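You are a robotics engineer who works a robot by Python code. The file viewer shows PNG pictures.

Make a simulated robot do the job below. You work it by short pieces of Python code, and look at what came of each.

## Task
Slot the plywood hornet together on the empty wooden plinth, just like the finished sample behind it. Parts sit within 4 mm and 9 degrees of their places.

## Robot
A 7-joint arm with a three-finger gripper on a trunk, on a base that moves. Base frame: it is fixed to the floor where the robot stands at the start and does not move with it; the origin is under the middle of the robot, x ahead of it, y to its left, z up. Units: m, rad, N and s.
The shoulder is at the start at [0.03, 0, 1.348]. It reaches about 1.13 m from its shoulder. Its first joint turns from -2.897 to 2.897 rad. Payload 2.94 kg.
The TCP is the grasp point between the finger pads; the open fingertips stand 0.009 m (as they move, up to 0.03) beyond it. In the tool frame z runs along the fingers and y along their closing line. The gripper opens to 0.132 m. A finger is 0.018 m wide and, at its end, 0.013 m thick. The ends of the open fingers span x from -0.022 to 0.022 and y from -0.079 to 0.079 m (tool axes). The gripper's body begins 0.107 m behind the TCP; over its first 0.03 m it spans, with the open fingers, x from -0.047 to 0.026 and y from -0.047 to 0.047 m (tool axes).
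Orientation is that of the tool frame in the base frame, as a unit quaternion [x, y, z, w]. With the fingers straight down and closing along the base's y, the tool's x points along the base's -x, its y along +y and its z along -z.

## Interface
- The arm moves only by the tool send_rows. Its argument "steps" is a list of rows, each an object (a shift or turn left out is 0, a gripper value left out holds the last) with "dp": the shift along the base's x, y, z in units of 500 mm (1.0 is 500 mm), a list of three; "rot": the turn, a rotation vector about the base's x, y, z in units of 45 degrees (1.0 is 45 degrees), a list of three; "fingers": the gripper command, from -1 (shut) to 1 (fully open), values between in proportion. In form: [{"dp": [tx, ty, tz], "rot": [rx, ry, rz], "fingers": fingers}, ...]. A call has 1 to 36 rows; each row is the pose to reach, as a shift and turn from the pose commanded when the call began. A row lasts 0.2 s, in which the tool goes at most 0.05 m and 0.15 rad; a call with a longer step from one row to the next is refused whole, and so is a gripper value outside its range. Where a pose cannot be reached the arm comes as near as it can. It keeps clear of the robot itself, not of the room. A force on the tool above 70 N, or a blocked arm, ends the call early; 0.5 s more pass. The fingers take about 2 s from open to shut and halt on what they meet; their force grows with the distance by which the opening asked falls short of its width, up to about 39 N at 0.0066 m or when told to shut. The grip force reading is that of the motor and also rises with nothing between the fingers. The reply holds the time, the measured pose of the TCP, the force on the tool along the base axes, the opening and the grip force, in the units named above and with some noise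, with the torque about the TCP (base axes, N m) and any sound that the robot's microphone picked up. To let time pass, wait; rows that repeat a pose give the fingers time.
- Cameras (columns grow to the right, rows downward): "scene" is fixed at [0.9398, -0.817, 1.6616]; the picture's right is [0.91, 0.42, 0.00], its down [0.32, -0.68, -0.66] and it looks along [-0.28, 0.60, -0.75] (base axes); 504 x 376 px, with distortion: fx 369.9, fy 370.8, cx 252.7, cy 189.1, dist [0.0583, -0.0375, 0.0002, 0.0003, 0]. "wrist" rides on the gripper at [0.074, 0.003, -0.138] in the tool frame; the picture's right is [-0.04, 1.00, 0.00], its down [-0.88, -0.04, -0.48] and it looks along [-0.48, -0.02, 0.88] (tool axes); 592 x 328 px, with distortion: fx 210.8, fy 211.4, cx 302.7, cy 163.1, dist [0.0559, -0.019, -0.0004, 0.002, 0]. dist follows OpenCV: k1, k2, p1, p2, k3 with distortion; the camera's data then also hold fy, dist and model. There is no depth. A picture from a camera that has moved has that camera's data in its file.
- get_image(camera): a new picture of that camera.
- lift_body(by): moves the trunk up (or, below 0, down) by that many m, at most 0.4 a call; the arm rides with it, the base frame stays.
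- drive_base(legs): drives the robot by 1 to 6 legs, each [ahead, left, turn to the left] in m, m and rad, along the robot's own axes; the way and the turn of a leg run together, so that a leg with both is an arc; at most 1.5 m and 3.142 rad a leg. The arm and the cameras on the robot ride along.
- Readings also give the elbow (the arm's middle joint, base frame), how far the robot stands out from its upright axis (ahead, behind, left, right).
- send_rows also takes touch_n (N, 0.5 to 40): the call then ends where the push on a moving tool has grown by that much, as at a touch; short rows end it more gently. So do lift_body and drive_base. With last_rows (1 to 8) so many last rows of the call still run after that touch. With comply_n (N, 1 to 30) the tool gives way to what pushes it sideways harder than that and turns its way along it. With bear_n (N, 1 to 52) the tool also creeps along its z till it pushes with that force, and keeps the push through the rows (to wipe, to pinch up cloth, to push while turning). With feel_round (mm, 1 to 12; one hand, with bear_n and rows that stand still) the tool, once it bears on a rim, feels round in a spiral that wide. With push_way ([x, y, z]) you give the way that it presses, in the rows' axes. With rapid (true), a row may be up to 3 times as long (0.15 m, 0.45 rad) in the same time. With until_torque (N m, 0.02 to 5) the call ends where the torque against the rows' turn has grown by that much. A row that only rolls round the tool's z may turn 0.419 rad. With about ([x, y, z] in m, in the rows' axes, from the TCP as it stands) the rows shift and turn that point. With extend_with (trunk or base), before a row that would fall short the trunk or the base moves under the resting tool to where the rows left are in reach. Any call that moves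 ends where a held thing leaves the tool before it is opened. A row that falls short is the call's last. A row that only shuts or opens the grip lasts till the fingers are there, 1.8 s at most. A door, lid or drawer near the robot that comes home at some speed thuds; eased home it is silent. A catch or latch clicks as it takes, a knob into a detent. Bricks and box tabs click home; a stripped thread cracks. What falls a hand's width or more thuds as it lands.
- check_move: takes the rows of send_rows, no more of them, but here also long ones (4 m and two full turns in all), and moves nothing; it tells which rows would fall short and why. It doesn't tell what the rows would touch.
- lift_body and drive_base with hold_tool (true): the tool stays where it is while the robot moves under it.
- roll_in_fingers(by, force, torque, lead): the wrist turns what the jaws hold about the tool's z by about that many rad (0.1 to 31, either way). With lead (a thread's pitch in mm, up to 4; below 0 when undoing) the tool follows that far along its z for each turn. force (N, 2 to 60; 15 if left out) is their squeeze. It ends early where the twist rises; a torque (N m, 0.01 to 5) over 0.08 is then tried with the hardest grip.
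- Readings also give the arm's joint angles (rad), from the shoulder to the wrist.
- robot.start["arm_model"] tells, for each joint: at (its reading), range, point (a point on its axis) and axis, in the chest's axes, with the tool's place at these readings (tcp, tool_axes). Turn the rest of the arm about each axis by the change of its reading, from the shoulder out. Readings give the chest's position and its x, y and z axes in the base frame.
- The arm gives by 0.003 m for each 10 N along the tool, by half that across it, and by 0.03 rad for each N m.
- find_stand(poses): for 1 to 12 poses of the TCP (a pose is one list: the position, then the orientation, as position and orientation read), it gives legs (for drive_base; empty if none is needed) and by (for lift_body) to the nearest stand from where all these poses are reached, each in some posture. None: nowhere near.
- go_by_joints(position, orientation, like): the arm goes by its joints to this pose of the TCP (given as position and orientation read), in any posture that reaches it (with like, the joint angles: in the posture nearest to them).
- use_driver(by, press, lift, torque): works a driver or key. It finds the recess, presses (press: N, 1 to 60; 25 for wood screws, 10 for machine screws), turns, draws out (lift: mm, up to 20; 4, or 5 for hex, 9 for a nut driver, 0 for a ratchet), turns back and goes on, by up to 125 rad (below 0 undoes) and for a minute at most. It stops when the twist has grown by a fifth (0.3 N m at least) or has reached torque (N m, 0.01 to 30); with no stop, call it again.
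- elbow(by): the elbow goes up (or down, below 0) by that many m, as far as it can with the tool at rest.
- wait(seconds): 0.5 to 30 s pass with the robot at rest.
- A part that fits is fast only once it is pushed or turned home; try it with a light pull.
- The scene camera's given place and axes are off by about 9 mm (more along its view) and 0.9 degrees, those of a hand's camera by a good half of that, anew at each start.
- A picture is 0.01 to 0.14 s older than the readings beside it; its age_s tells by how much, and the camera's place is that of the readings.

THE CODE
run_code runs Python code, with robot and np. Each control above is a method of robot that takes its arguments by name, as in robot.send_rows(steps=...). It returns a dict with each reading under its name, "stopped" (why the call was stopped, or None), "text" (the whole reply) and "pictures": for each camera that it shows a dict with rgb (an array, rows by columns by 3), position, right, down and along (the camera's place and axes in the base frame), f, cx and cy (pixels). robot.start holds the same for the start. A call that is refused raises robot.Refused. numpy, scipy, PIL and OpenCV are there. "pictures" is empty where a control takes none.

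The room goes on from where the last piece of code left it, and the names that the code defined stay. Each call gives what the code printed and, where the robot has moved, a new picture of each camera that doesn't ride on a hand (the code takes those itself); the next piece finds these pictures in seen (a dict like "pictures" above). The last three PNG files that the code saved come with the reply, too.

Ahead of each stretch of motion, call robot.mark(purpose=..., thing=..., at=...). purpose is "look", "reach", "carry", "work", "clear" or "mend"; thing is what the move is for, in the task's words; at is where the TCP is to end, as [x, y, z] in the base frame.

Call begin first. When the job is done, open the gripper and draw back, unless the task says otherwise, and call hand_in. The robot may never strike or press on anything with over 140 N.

Request:
begin()

```text
The code runs in /workdir/runs/start0.
t: 0.0
position: [0.3012, -0.4318, 1.1494]
orientation: [0.0, 1.0, 0.0, -0.001]
ft_force: [-0.5, -0.4, 0.5]
ft_torque: [-0.02, -0.01, 0.03]
grip_width: 0.1318
grasp_force: 0.1
joint angles: [1.012, 0.185, 0.496, 1.782, 0.0, 0.677, -1.012]
elbow: [0.1421, -0.1804, 1.7159]
trunk travel left (down, up): [-0.412, 0.128]
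robot x, y, heading: [0.0006, -0.0, -0.004]
stands out: [0.365, 0.27, 0.27, 0.52]
chest position: [0.0036, -0.0031, 1.3472]
chest axes: [[1.0, 0.0, -0.0025], [0.0, 1.0, 0.0023], [0.0025, -0.0023, 1.0]]
at 0 s; pictures: scene
```

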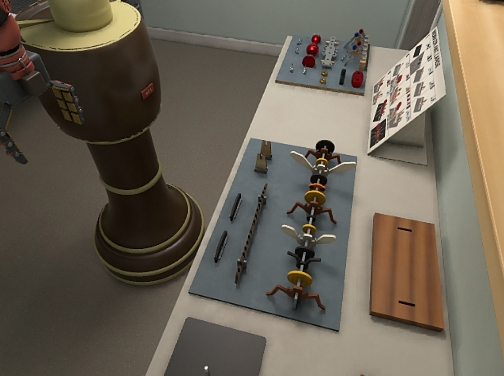

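```python
from PIL import Image
import cv2, json
s=robot.start
for k,v in s.items():
    if k!='pictures': print(k, v)
for c,p in s['pictures'].items():
    print(c,{k:(v if k!='rgb' else v.shape) for k,v in p.items()})
r=robot.get_image(camera='scene'); 
print(r['text'])
sc=r['pictures']['scene']
Image.fromarray(sc['rgb']).resize((1512,1128),Image.LANCZOS).save('scene0.png')
r=robot.get_image(camera='wrist'); w=r['pictures']['wrist']
print({k:(v if k!='rgb' else v.shape) for k,v in w.items()})
Image.fromarray(w['rgb']).resize((1184,656),Image.LANCZOS).save('wrist0.png')
```

```text
stopped None
text t: 0.0
position: [0.3012, -0.4318, 1.1494]
orientation: [0.0, 1.0, 0.0, -0.001]
ft_force: [-0.5, -0.4, 0.5]
ft_torque: [-0.02, -0.01, 0.03]
grip_width: 0.1318
grasp_force: 0.1
joint angles: [1.012, 0.185, 0.496, 1.782, 0.0, 0.677, -1.012]
elbow: [0.1421, -0.1804, 1.7159]
trunk travel left (down, up): [-0.412, 0.128]
robot x, y, heading: [0.0006, -0.0, -0.004]
stands out: [0.365, 0.27, 0.27, 0.52]
chest position: [0.0036, -0.0031, 1.3472]
chest axes: [[1.0, 0.0, -0.0025], [0.0, 1.0, 0.0023], [0.0025, -0.0023, 1.0]]
t 0.0
position [0.3012, -0.4318, 1.1494]
orientation [0.0, 1.0, 0.0, -0.001]
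ft_force [-0.5, -0.4, 0.5]
ft_torque [-0.02, -0.01, 0.03]
grip_width 0.1318
grasp_force 0.1
joint angles [1.012, 0.185, 0.496, 1.782, 0.0, 0.677, -1.012]
elbow [0.1421, -0.1804, 1.7159]
trunk travel left (down, up) [-0.412, 0.128]
robot x, y, heading [0.0006, -0.0, -0.004]
stands out [0.365, 0.27, 0.27, 0.52]
chest position [0.0036, -0.0031, 1.3472]
chest axes [[1.0, 0.0, -0.0025], [0.0, 1.0, 0.0023], [0.0025, -0.0023, 1.0]]
arm_model {'at': [1.01194, 0.18483, 0.4962, 1.78163, 0.0007, 0.67736, -1.01247], 'range': [[-2.86234, 2.86234], [-1.46608, 2.05949], [-0.45379, 1.65806], [0.03491, 2.56563], [-2.86234, 2.86234], [-2.00713, 2.00713], [-3.00197, 3.00197]], 'point': [[0.027, 0.0027, -0.1769], [0.0266, 0.0031, 0.0011], [0.0478, -0.0312, 0.2211], [0.1392, -0.1776, 0.3692], [0.2005, -0.2756, 0.2929], [0.2946, -0.4256, 0.0751], [0.2948, -0.4258, 0.0051]], 'axis': [[0.0025, -0.0023, -1.0], [0.8479, 0.5302, 0.0009], [0.8479, 0.5302, 0.0009], [0.8479, 0.5302, 0.0009], [0.335, -0.5343, -0.776], [0.8482, 0.5297, 0.0014], [0.0039, -0.0036, -1.0]], 'slides': [False, False, False, False, False, False, False], 'tcp': [0.2956, -0.4265, -0.1929], 'tool_axes': [[-1.0, 0.0, -0.0039], [0.0, 1.0, -0.0036], [0.0039, -0.0036, -1.0]]}
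scene {'position': array([ 0.9398, -0.817 ,  1.6616]), 'right': array([0.9064, 0.4224, 0.    ]), 'down': array([ 0.3167, -0.6794, -0.6619]), 'along': array([-0.2796,  0.5999, -0.7496]), 'f': 369.9, 'cx': 252.7, 'cy': 189.1, 'fy': 370.8, 'dist': array([ 0.0583, -0.0375,  0.0002,  0.0003,  0.    ]), 'model': 'radial', 'age_s': 0.032, 'rgb': (376, 504, 3)}
wrist {'position': array([ 0.2278, -0.4286,  1.2881]), 'right': array([4.250e-02, 9.991e-01, 8.000e-04]), 'down': array([ 0.8803, -0.0378,  0.4731]), 'along': array([ 0.4727, -0.0194, -0.881 ]), 'f': 210.8, 'cx': 302.7, 'cy': 163.1, 'fy': 211.4, 'dist': array([ 0.0559, -0.019 , -0.0004,  0.002 ,  0.    ]), 'model': 'radial', 'age_s': 0.041, 'rgb': (328, 592, 3)}
taken
{'position': array([ 0.2278, -0.4286,  1.2881]), 'right': array([4.250e-02, 9.991e-01, 8.000e-04]), 'down': array([ 0.8803, -0.0378,  0.4731]), 'along': array([ 0.4727, -0.0194, -0.881 ]), 'f': 210.8, 'cx': 302.7, 'cy': 163.1, 'fy': 211.4, 'dist': array([ 0.0559, -0.019 , -0.0004,  0.002 ,  0.    ]), 'model': 'radial', 'age_s': 0.041, 'rgb': (328, 592, 3)}
at 0 s; pictures: scene0.png, wrist0.png
```

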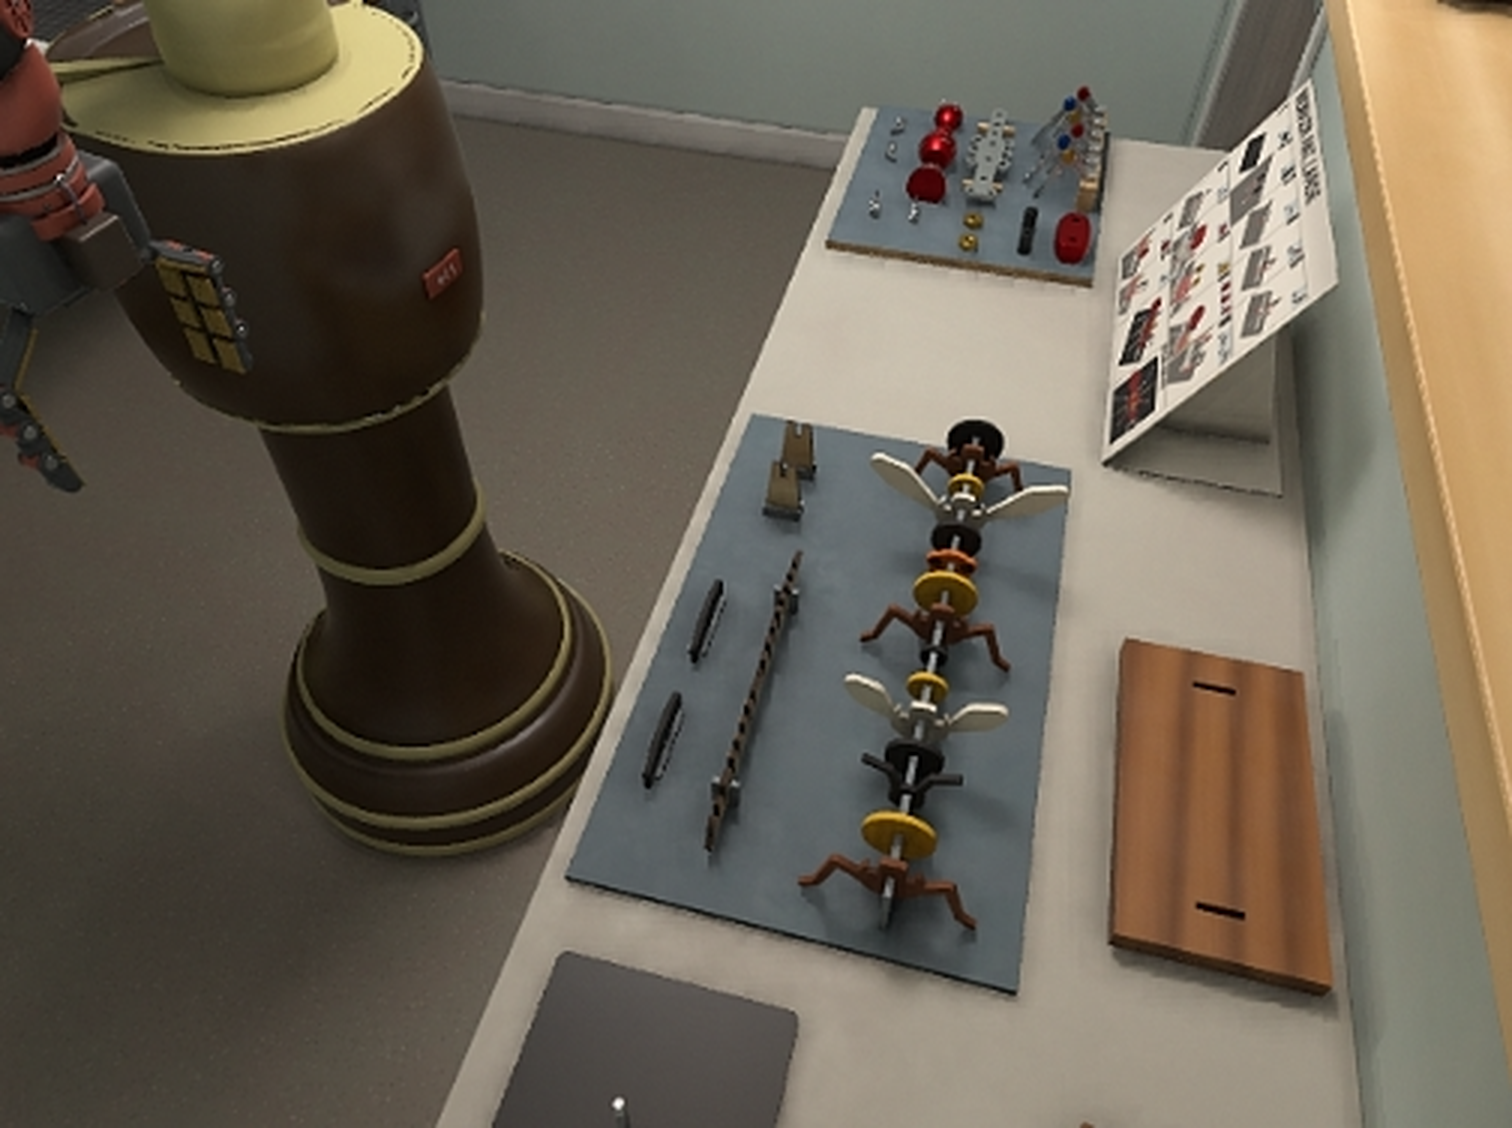

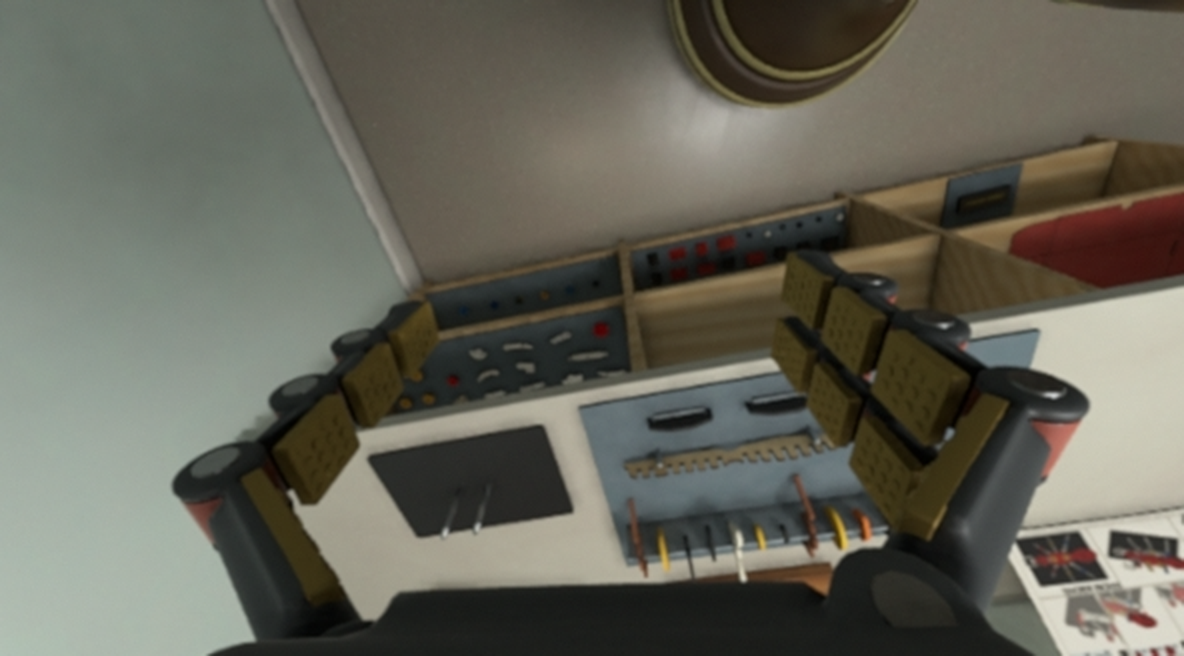

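```python
from scipy.spatial.transform import Rotation as Rot
from scipy.optimize import least_squares
import pickle, os
np.set_printoptions(precision=4, suppress=True, linewidth=160)
def K(p): return np.array([[p['f'],0,p['cx']],[0,p.get('fy',p['f']),p['cy']],[0,0,1.]])
def Rc(p):
    R=np.array([p['right'],p['down'],p['along']],float).T
    u,_,vt=np.linalg.svd(R); return u@vt
def ray(p,uv):
    uv=np.atleast_2d(np.array(uv,float))
    n=cv2.undistortPointsIter(uv.reshape(-1,1,2),K(p),np.array(p['dist'],float),None,None,(3,50,1e-9)).reshape(-1,2)
    d=np.c_[n,np.ones(len(n))]@Rc(p).T
    return d/np.linalg.norm(d,axis=1)[:,None]
def proj(p,X):
    X=np.atleast_2d(np.array(X,float))
    c=(X-p['position'])@Rc(p)
    x=c[:,0]/c[:,2]; y=c[:,1]/c[:,2]; r2=x*x+y*y
    k1,k2,p1,p2,k3=p['dist']
    f=1+k1*r2+k2*r2**2+k3*r2**3
    xd=x*f+2*p1*x*y+p2*(r2+2*x*x); yd=y*f+p1*(r2+2*y*y)+2*p2*x*y
    return np.c_[p['f']*xd+p['cx'],p['fy']*yd+p['cy']]
def onz(p,uv,z):
    d=ray(p,uv); t=(z-p['position'][2])/d[:,2]
    return p['position']+d*t[:,None]
def onplane(p,uv,P0,n):
    d=ray(p,uv); t=((np.array(P0)-p['position'])@n)/(d@n)
    return p['position']+d*t[:,None]
def tri(obs):
    A=np.zeros((3,3));b=np.zeros(3)
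    for p,uv in obs:
        d=ray(p,uv)[0]; M=np.eye(3)-np.outer(d,d); A+=M; b+=M@p['position']
    X=np.linalg.solve(A,b)
    return X,[np.round(proj(p,X)[0]-np.array(uv),1) for p,uv in obs]
def up(uv,s): return (np.array(uv,float)+0.5)/s-0.5
sc0=sc; w0=w
print(tri([(sc0,up((567,878),3)),(w0,up((580,407),2))]))
print(tri([(sc0,up((752,414),3)),(w0,up((1040,330),2))]))
print(tri([(sc0,up((567,952),3)),(w0,up((543,425),2))]))
print(tri([(sc0,up((797,1015),3)),(w0,up((573,512),2))]))
def crop(p,x0,y0,x1,y1,s,name=None,interp=Image.BICUBIC,gamma=1.0,grid=0):
    a=p['rgb'] if isinstance(p,dict) else p
    if gamma!=1: a=(255*(a/255.)**gamma).astype(np.uint8)
    im=Image.fromarray(a[y0:y1,x0:x1]).resize(((x1-x0)*s,(y1-y0)*s),interp)
    if grid:
        from PIL import ImageDraw
        d=ImageDraw.Draw(im)
        for x in range((x0//grid+1)*grid,x1,grid):
            X=(x-x0+0.5)*s; d.line([(X,0),(X,8)],fill=(255,0,0)); d.text((X+2,8),str(x),fill=(255,255,0))
        for y in range((y0//grid+1)*grid,y1,grid):
            Y=(y-y0+0.5)*s; d.line([(0,Y),(8,Y)],fill=(255,0,0)); d.text((10,Y-5),str(y),fill=(255,255,0))
    if name: im.save(name)
    return im
# average several frames to cut the grain
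def avg(cam,n=8):
    ps=[robot.get_image(camera=cam)['pictures'][cam] for i in range(n)]
    p=dict(ps[-1]); p['rgbf']=np.mean([q['rgb'].astype(float) for q in ps],0); p['rgb']=np.clip(p['rgbf']+0.5,0,255).astype(np.uint8)
    p['position']=np.mean([q['position'] for q in ps],0)
    for k in ('right','down','along'): p[k]=np.mean([q[k] for q in ps],0)
    return p
sc0=avg('scene'); w0=avg('wrist')
crop(sc0,180,125,370,340,6,'a.png',gamma=0.8,grid=20)
crop(w0,270,150,470,310,6,'b.png',gamma=0.8,grid=20)
crop(sc0,340,0,504,376,4,'c.png',gamma=0.8,grid=20)
```

```text
(array([ 0.6195, -0.4922,  0.795 ]), [array([ 3.1, -2.9]), array([-3.1, -1.3])])
(array([0.5101, 0.0896, 0.8088]), [array([ 0.5, -2. ]), array([-4. , -0.9])])
(array([ 0.6522, -0.5482,  0.7951]), [array([ 2.5, -2.2]), array([-2.3, -0.9])])
(array([ 0.8376, -0.5171,  0.8002]), [array([ 2.3, -2.7]), array([-2.1, -1. ])])
at 0 s; pictures: a.png, b.png, c.png
```

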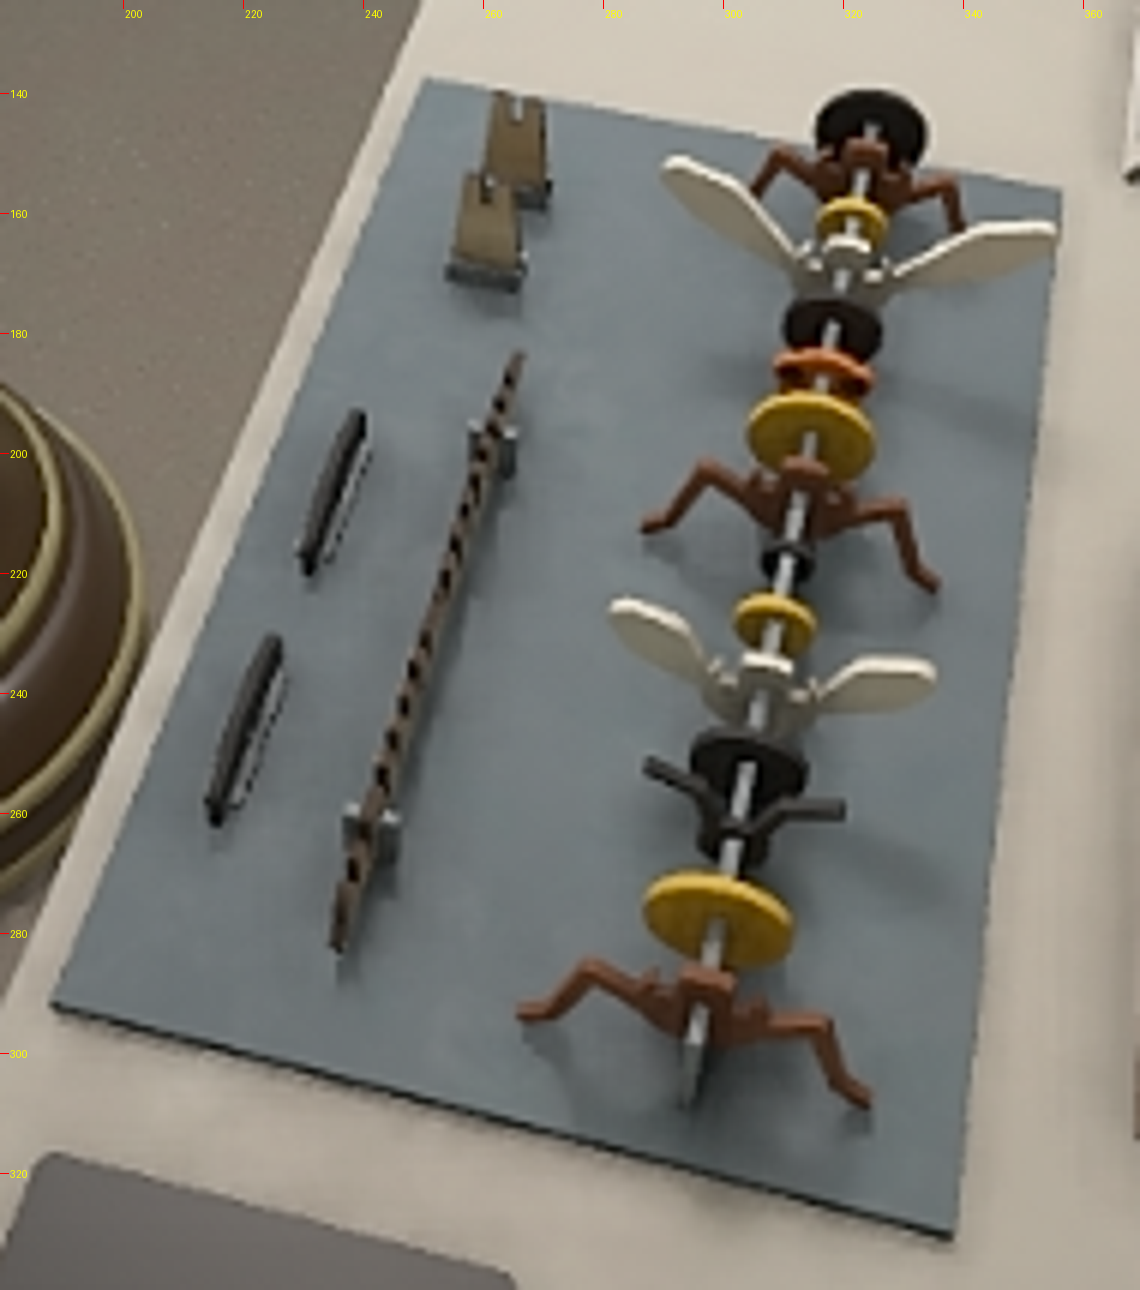

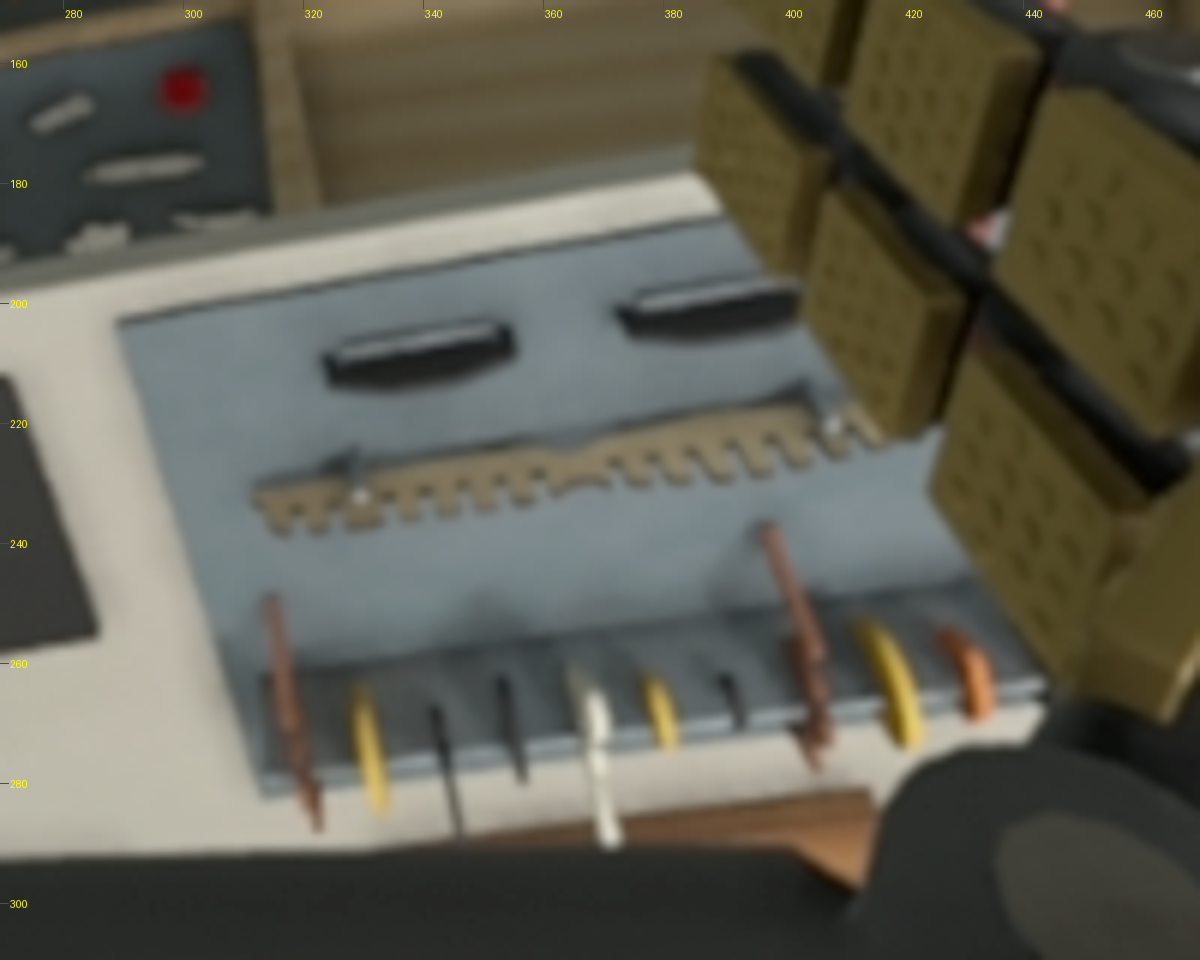

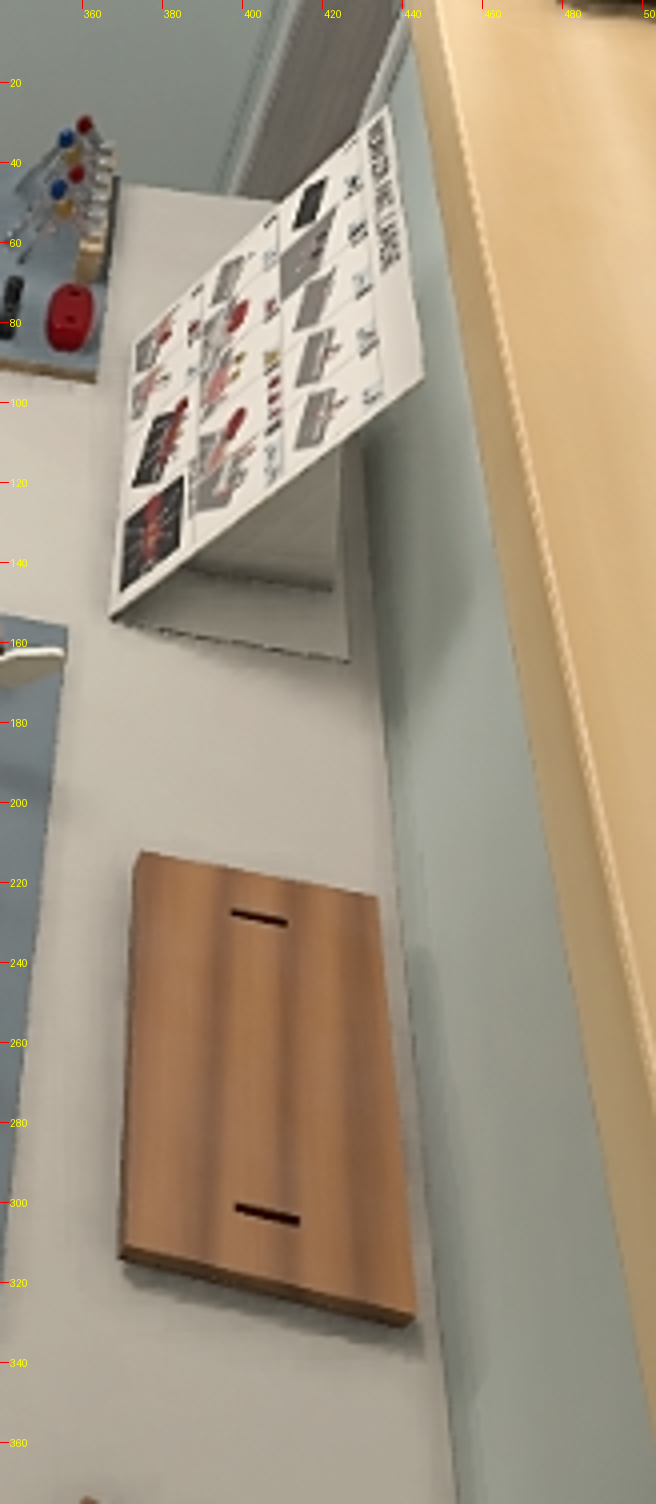

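```python
for n,uv,z in [('brown',(362,375),0.81),('pl1',(374.5,212),0.815),('pl2',(434,224),0.815),('pl3',(443,328),0.815),('pl4',(369,311),0.815),
 ('slot1',(404,228.5),0.815),('slot2',(406,303),0.815),('wall',(440,240),0.79),('wall',(454,372),0.79),('wall',(432,130),0.79),
 ('tr1',(188,292),0.795),('tr2',(250,137.5),0.795),('tr3',(356.5,156),0.795),('tr4',(338,330.5),0.795),('edge',(146,375),0.79),('edge',(287,36),0.79),
 ('post1',(260.5,169),0.80),('post2',(265.5,156),0.80),('card',(367,154),0.79),('card',(426,164),0.79)]:
    print(n,onz(sc0,uv,z)[0])
for z in (1.2,1.3,1.4,1.5):
    print(z,onz(sc0,[(449,0),(504,275),(442,5),(500,350)],z))
```

```text
brown [ 1.0509 -0.5105  0.81  ]
pl1 [ 0.9788 -0.0708  0.815 ]
pl2 [ 1.1367 -0.0433  0.815 ]
pl3 [ 1.1914 -0.3368  0.815 ]
pl4 [ 1.0322 -0.3692  0.815 ]
slot1 [ 1.0648 -0.094   0.815 ]
slot2 [ 1.1066 -0.3121  0.815 ]
wall [ 1.1643 -0.0703  0.79  ]
wall [ 1.2304 -0.4121  0.79  ]
wall [1.0807 0.4108 0.79  ]
tr1 [ 0.6145 -0.5019  0.795 ]
tr2 [0.5046 0.094  0.795 ]
tr3 [0.8713 0.1593 0.795 ]
tr4 [ 0.9804 -0.4356  0.795 ]
edge [ 0.6314 -0.7002  0.79  ]
edge [0.3464 0.8522 0.79  ]
post1 [ 0.6046 -0.0376  0.8   ]
post2 [0.5948 0.0254 0.8   ]
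card [0.9005 0.1895 0.79  ]
card [1.0869 0.2225 0.79  ]
1.2 [[ 0.9766  0.4611  1.2   ]
 [ 1.1428 -0.4441  1.2   ]
 [ 0.9624  0.4177  1.2   ]
 [ 1.1402 -0.5537  1.2   ]]
1.3 [[ 0.9686  0.1842  1.3   ]
 [ 1.0988 -0.5249  1.3   ]
 [ 0.9575  0.1502  1.3   ]
 [ 1.0968 -0.6107  1.3   ]]
1.4 [[ 0.9607 -0.0927  1.4   ]
 [ 1.0549 -0.6057  1.4   ]
 [ 0.9526 -0.1173  1.4   ]
 [ 1.0534 -0.6678  1.4   ]]
1.5 [[ 0.9527 -0.3696  1.5   ]
 [ 1.0109 -0.6864  1.5   ]
 [ 0.9477 -0.3848  1.5   ]
 [ 1.01   -0.7248  1.5   ]]
at 0 s; pictures: none, as the robot has not moved
```

```python
th=np.radians(10.4)
def setframe(t):
    global th,U,V,Z,T
    th=t; U=np.array([np.cos(th),np.sin(th),0]); V=np.array([-np.sin(th),np.cos(th),0]); Z=np.array([0,0,1.]); T=np.array([U,V,Z])
setframe(th)
def tb(X): return np.array(X)@T.T     # base -> table frame
def bt(X): return np.array(X)@T       # table -> base
for n,uv,z in [('cab',(425,288),0),('cab',(840,195),0),('cab',(1090,138),0),('wall',(293,0),0),('wall',(420,285),0),('edge',(360,425),0.79),('edge',(1184,280),0.79),('base',(770,105),0.02)]:
    print(n,tb(onz(w0,up(uv,2),z)[0]))
def Qdown(yaw=0,tilt=0):
    # fingers down, closing along V (yaw=0); tilt>0 leans the fingertips away from the robot
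    R0=np.array([[-1,0,0],[0,1,0],[0,0,-1.]]).T
    return Rot.from_rotvec(Z*(th+yaw))*Rot.from_rotvec([0,-tilt,0])*Rot.from_matrix(R0)
for tilt in (0,0.26):
    q=Qdown(0,tilt).as_quat()
    P=[(1.031,-0.22,0.88),(1.031,-0.58,0.88),(1.031,-0.22,1.0),(1.031,-0.58,1.0),(0.59,-0.08,0.85),(0.80,-0.03,0.86),(0.80,-0.57,0.86),(0.57,-0.45,0.83)]
    r=robot.find_stand(poses=[list(bt(p))+list(q) for p in P]); print(r['text'])
```

```text
cab [ 0.5493 -1.1622  0.    ]
cab [0.5491 0.1466 0.    ]
cab [0.5499 0.7843 0.    ]
wall [-0.2067 -1.1502  0.    ]
wall [ 0.536  -1.1734  0.    ]
edge [ 0.4884 -0.9199  0.79  ]
edge [0.5013 0.176  0.79  ]
base [ 0.2654 -0.0485  0.02  ]
legs: [[0.3, -0.3, 0.0]]
by: -0.1
legs: [[0.3, -0.3, 0.0]]
by: -0.1
at 0 s; pictures: scene
```

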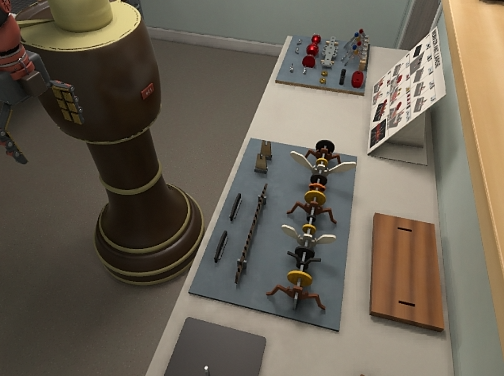

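```python
for uv in [(160,95),(155,60),(143,20),(150,127),(160,170),(203,225)]:
    d=ray(sc0,uv)[0]; p=sc0['position']
    t=-(p[:2]@d[:2])/(d[:2]@d[:2]); X=p+t*d
    print(uv,X,np.hypot(*X[:2]))
print(robot.start['arm_model'])
```

```text
(160, 95) [0.1253 0.1101 0.8505] 0.16679286833870224
(155, 60) [0.1333 0.1153 0.9901] 0.17625765867649232
(143, 20) [0.125  0.1099 1.1263] 0.1664537238695528
(150, 127) [0.0725 0.0708 0.7099] 0.10134134626082927
(160, 170) [0.0678 0.0668 0.4666] 0.09518049024986679
(203, 225) [0.1909 0.1481 0.0175] 0.2416133660653469
{'at': [1.01194, 0.18483, 0.4962, 1.78163, 0.0007, 0.67736, -1.01247], 'range': [[-2.86234, 2.86234], [-1.46608, 2.05949], [-0.45379, 1.65806], [0.03491, 2.56563], [-2.86234, 2.86234], [-2.00713, 2.00713], [-3.00197, 3.00197]], 'point': [[0.027, 0.0027, -0.1769], [0.0266, 0.0031, 0.0011], [0.0478, -0.0312, 0.2211], [0.1392, -0.1776, 0.3692], [0.2005, -0.2756, 0.2929], [0.2946, -0.4256, 0.0751], [0.2948, -0.4258, 0.0051]], 'axis': [[0.0025, -0.0023, -1.0], [0.8479, 0.5302, 0.0009], [0.8479, 0.5302, 0.0009], [0.8479, 0.5302, 0.0009], [0.335, -0.5343, -0.776], [0.8482, 0.5297, 0.0014], [0.0039, -0.0036, -1.0]], 'slides': [False, False, False, False, False, False, False], 'tcp': [0.2956, -0.4265, -0.1929], 'tool_axes': [[-1.0, 0.0, -0.0039], [0.0, 1.0, -0.0036], [0.0039, -0.0036, -1.0]]}
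at 0 s; pictures: none, as the robot has not moved
```

```python
tgt=bt((0.245,-0.36,0)); turn=th+0.004
d=Rot.from_rotvec([0,0,0.004]).apply(tgt-np.array([0.0006,0,0]))
al=Rot.from_rotvec([0,0,-turn/2]).apply(d)/np.sinc(turn/2/np.pi)
print(al,turn)
robot.mark(purpose='reach',thing='stand at the bench, before the hornet parts and plinth',at=list(bt((0.545,-0.79,1.149))))
r=robot.drive_base(legs=[[float(al[0]),float(al[1]),float(turn)]]); print(r['text'])
w1=avg('wrist'); crop(w1,0,0,592,328,3,'a.png')
print(tb(r['position']))
```

```text
[ 0.2771 -0.3362  0.    ] 0.18551424220741028
t: 3.1
position: [0.674, -0.67, 1.1502]
orientation: [-0.088, 0.996, 0.001, -0.002]
ft_force: [-0.3, 0.3, -0.5]
ft_torque: [0.02, 0.02, 0.01]
grip_width: 0.1318
grasp_force: 0.1
joint angles: [1.011, 0.188, 0.496, 1.778, 0.0, 0.681, -1.011]
elbow: [0.4761, -0.4493, 1.7161]
trunk travel left (down, up): [-0.412, 0.128]
robot x, y, heading: [0.2992, -0.2953, 0.172]
stands out: [0.366, 0.286, 0.27, 0.521]
chest position: [0.3052, -0.2988, 1.3454]
chest axes: [[0.9845, 0.1755, -0.003], [-0.1755, 0.9845, 0.0028], [0.0034, -0.0022, 1.0]]
[ 0.542  -0.7807  1.1502]
at 3 s; pictures: scene, a.png
```

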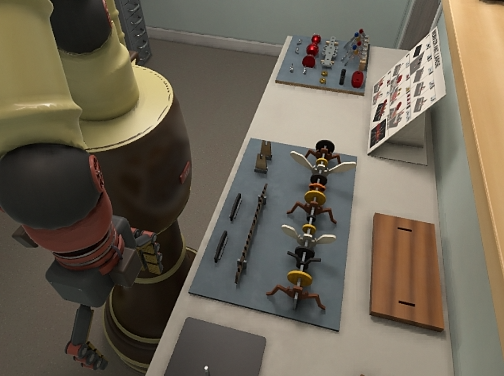

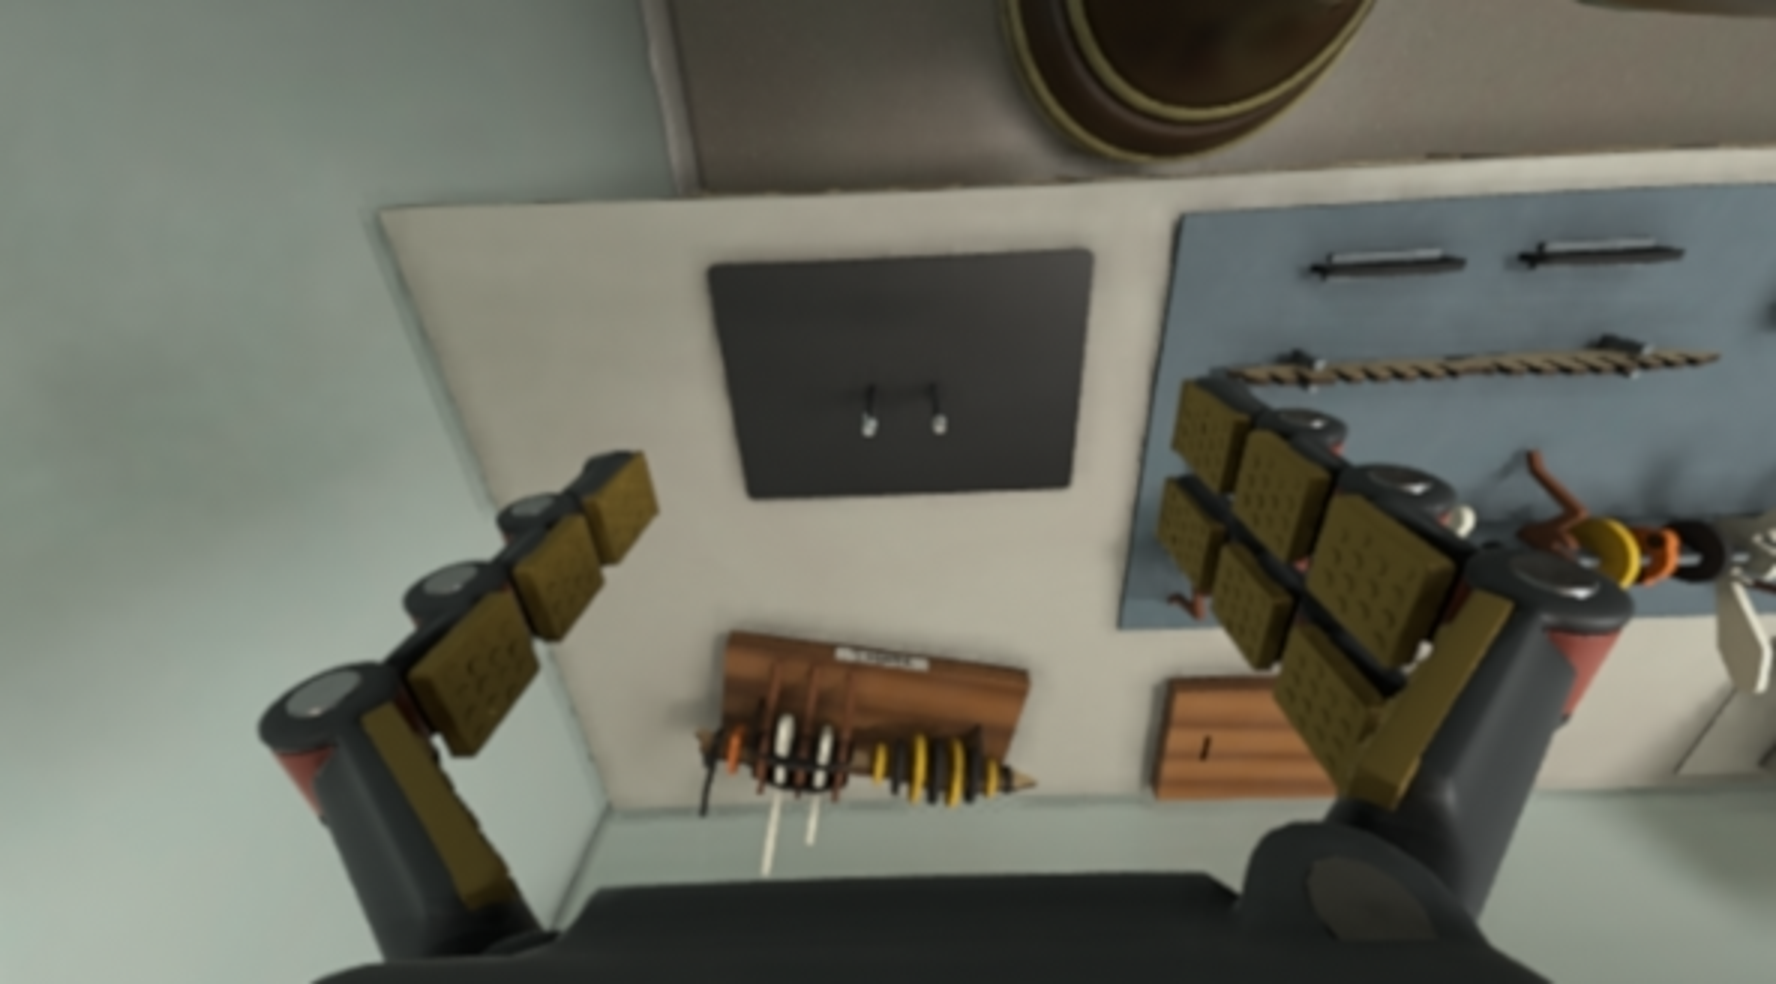

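```python
from scipy.spatial.transform import Slerp
print(tb(onz(w1,[up(u,3) for u in [(730,632),(1028,670),(1172,678),(1156,797),(1206,748)]],0.815)))
print(tb(onz(w1,[up(u,3) for u in [(702,742),(1036,782),(790,760)]],0.90)))
state={'r':r}
def cur():
    r=state['r']; return np.array(r['position']),Rot.from_quat(r['orientation'])
def fcmd(wd): return float(np.clip(wd/0.132*2-1,-1,1))
def plan(wps,R1=None,f0=None,f1=None,vmax=0.045,wmax=0.12,blend=0.03,rspan=(0,1),fspan=(0,1),hold=0,p0=None,R0=None,nmin=1,acc=0.02):
    """wps in the table frame; returns rows relative to the start pose"""
    pm,Rm=cur()
    p0=pm if p0 is None else p0; R0=Rm if R0 is None else R0
    R1=R0 if R1 is None else R1
    P=[p0]+[bt(x) for x in wps]
    pts=[P[0]]
    for i in range(1,len(P)-1):
        a,b,c=P[i-1],P[i],P[i+1]
        bl=blend[i-1] if hasattr(blend,'__len__') else blend
        la,lc=np.linalg.norm(a-b),np.linalg.norm(c-b)
        A=b+(a-b)/max(la,1e-9)*min(bl,la*(0.9 if i==1 else 0.5)); C=b+(c-b)/max(lc,1e-9)*min(bl,lc*(0.9 if i==len(P)-2 else 0.5))
        for t in np.linspace(0,1,12): pts.append((1-t)**2*A+2*t*(1-t)*b+t*t*C)
    pts.append(P[-1]); pts=np.array(pts)
    s=np.r_[0,np.cumsum(np.linalg.norm(np.diff(pts,axis=0),axis=1)+1e-9)]; L=s[-1]
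    rv=(R1*R0.inv()).as_rotvec()
    sm=lambda x,sp:(lambda y:y*y*(3-2*y)*0.5+0.5*y)(np.clip((x-sp[0])/(sp[1]-sp[0]),0,1))
    for n in range(nmin,37):
        k=np.arange(n)+0.5
        v=np.minimum(np.minimum(k,n-k)*acc+0.002,vmax); x=np.cumsum(v)/v.sum()
        if v.sum()<L and n<36-hold: continue
        X=np.array([np.interp(x*L,s,pts[:,j]) for j in range(3)]).T
        a=sm(x,rspan)
        if np.max(np.diff(np.r_[0,a]))*np.linalg.norm(rv)<=wmax or n>=36-hold: break
    rows=[]
    for i in range(n):
        row={'dp':[float(z) for z in (X[i]-p0)/0.5],'rot':[float(z) for z in rv*a[i]/(np.pi/4)]}
        if f1 is not None:
            row['fingers']=f1 if f0 is None else float(f0+(f1-f0)*sm(x[i],fspan))
        rows.append(row)
    rows+= [dict(rows[-1]) for i in range(hold)]
    return rows
def tiltyaw(R):
    z=tb(R.apply([0,0,1])); y=tb(R.apply([0,1,0]))
    return np.degrees([np.arctan2(z[0],-z[2]),np.arctan2(-y[0],y[1]),np.arcsin(y[2])])
def show(r):
    print('t',r['t'],'p',tb(r['position']),'tilt,yaw,roll',tiltyaw(Rot.from_quat(r['orientation'])).round(2),'F',tb(r['ft_force']).round(1),'T',tb(r['ft_torque']).round(2),'w',r['grip_width'],'gf',r['grasp_force'],'stop',r['stopped'])
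    extra=[l for l in r['text'].split('\n') if l.split(':')[0] not in ('t','position','orientation','ft_force','ft_torque','grip_width','grasp_force','joint angles','elbow','trunk travel left (down, up)','robot x, y, heading','stands out','chest position','chest axes')]
    if extra: print('   ',extra)
def send(rows,**kw):
    r=robot.send_rows(steps=rows,**kw); state['r']=r; show(r); return r
def mark(purpose,thing,at): robot.mark(purpose=purpose,thing=thing,at=[float(x) for x in bt(at)])
rows=plan([(0.78,-0.85,1.13)],Qdown(0,np.radians(60)))
print(len(rows)); print(robot.check_move(steps=rows)['text'])
```

```text
[[ 0.8681 -0.9677  0.815 ]
 [ 0.9316 -0.6813  0.815 ]
 [ 0.948  -0.5392  0.815 ]
 [ 1.1258 -0.5331  0.815 ]
 [ 1.0489 -0.4906  0.815 ]]
[[ 0.9162 -0.9793  0.9   ]
 [ 0.9837 -0.6871  0.9   ]
 [ 0.9436 -0.9064  0.9   ]]
13
every row is in reach
at 3 s; pictures: scene
```

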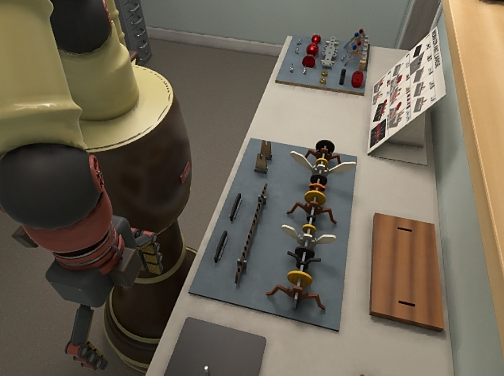

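```python
mark('look','finished sample and the shelf over the plinth',(0.78,-0.85,1.13))
r=send(rows); print(r['joint angles'],tb(r['elbow']))
w2=avg('wrist'); crop(w2,0,0,592,328,3,'a.png')
```

```text
t 6.7 p [ 0.7774 -0.8463  1.1319] tilt,yaw,roll [60.15  0.05  0.18] F [-0.3  0.5  0.6] T [ 0.05  0.01 -0.01] w 0.1318 gf 0.1 stop None
    ["joints allow a turn about the tool's z of: [5.585, -0.873]"]
[1.07, 0.333, 0.939, 1.271, 1.649, 0.874, -2.436] [ 0.4141 -0.6104  1.5845]
at 7 s; pictures: scene, a.png
```

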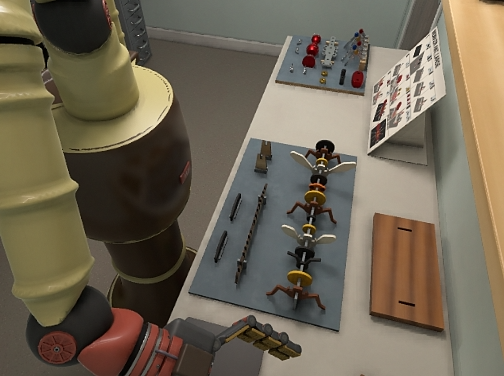

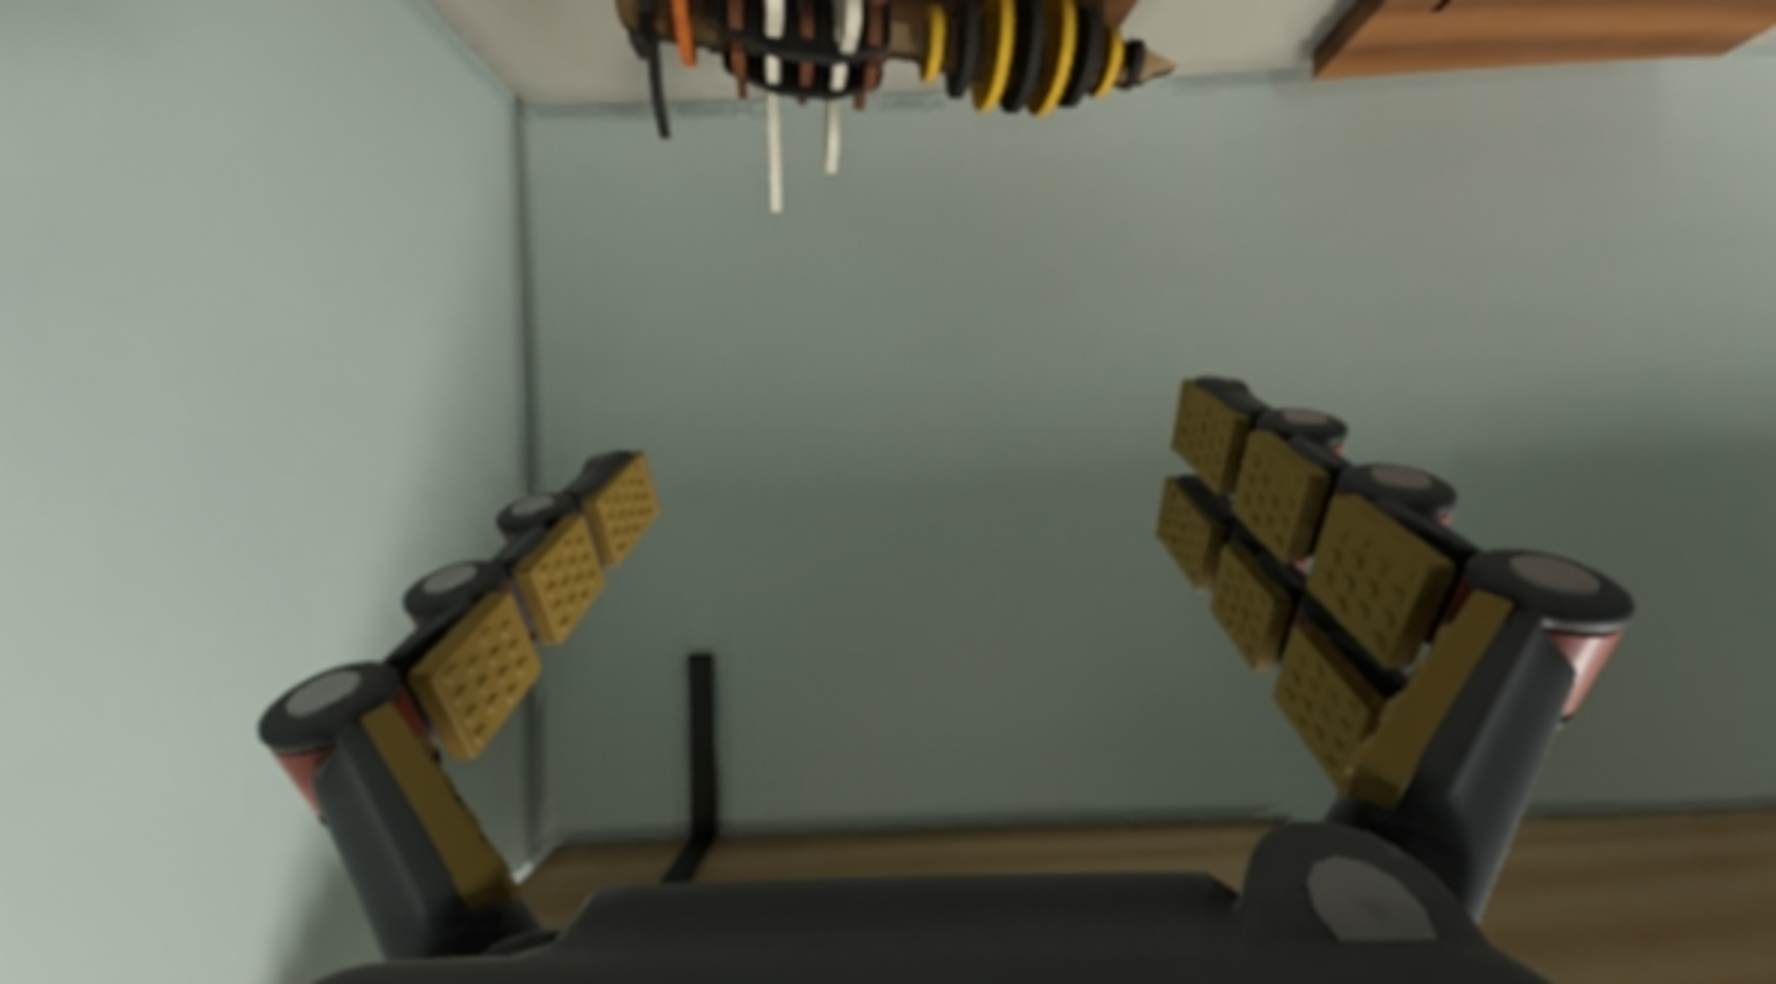

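```python
print('shelf',tb(onplane(w2,[up((900,829),3),up((1700,812),3),up((700,655),3)],bt((1.14,0,0)),U)))
for n,a,b in [('fore far',(766,874),(776,211)),('hind far',(811,844),(832,172)),('tail',(1036,782),(1173,66)),('ant far',(703,813),(665,136)),('plinth',(1156,797),(1314,76)),('corner',(608,806),(520,101))]:
    X,e=tri([(w1,up(a,3)),(w2,up(b,3))]); print(n,tb(X),e)
```

```text
shelf [[ 1.14   -0.8731  1.393 ]
 [ 1.14   -0.2663  1.3916]
 [ 1.14   -1.0304  1.25  ]]
fore far [ 1.0544 -0.9375  0.9307] [array([ 0.3, -0.1]), array([-0.4,  0.2])]
hind far [ 1.0349 -0.8955  0.9166] [array([ 0.3, -0.3]), array([-0.4,  0.4])]
tail [ 1.0154 -0.6813  0.8754] [array([ 0. , -0.2]), array([-0.2,  0.4])]
ant far [ 0.9796 -0.9834  0.9213] [array([ 0.5, -0. ]), array([-0.7,  0.1])]
plinth [ 1.1078 -0.54    0.8283] [array([-0. ,  0.1]), array([ 0.1, -0.1])]
corner [ 1.1653 -1.1787  0.774 ] [array([0.5, 0.4]), array([-1. , -0.5])]
at 7 s; pictures: none, as the robot has not moved
```

```python
tg=(0.955,-0.825,0.985)
rows=plan([tg],Qdown(np.radians(-12),np.radians(38)))
mark('look','finished sample, order and size of its parts',tg)
r=send(rows); print(r['joint angles'],tb(r['elbow']))
w3=avg('wrist'); crop(w3,0,0,592,328,3,'a.png'); crop(w3,130,0,470,170,5,'b.png',gamma=0.7,grid=20)
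```

```text
t 8.8 p [ 0.9547 -0.8264  0.9852] tilt,yaw,roll [ 37.28 -12.14  -0.13] F [0.4 0.1 0.1] T [-0.01 -0.01 -0.01] w 0.1318 gf 0.0 stop None
    ["joints allow a turn about the tool's z of: [4.887, -1.92]"]
[0.702, 0.826, 0.552, 1.101, 1.395, 0.3, -1.791] [ 0.5715 -0.5988  1.5037]
at 9 s; pictures: scene, a.png, b.png
```

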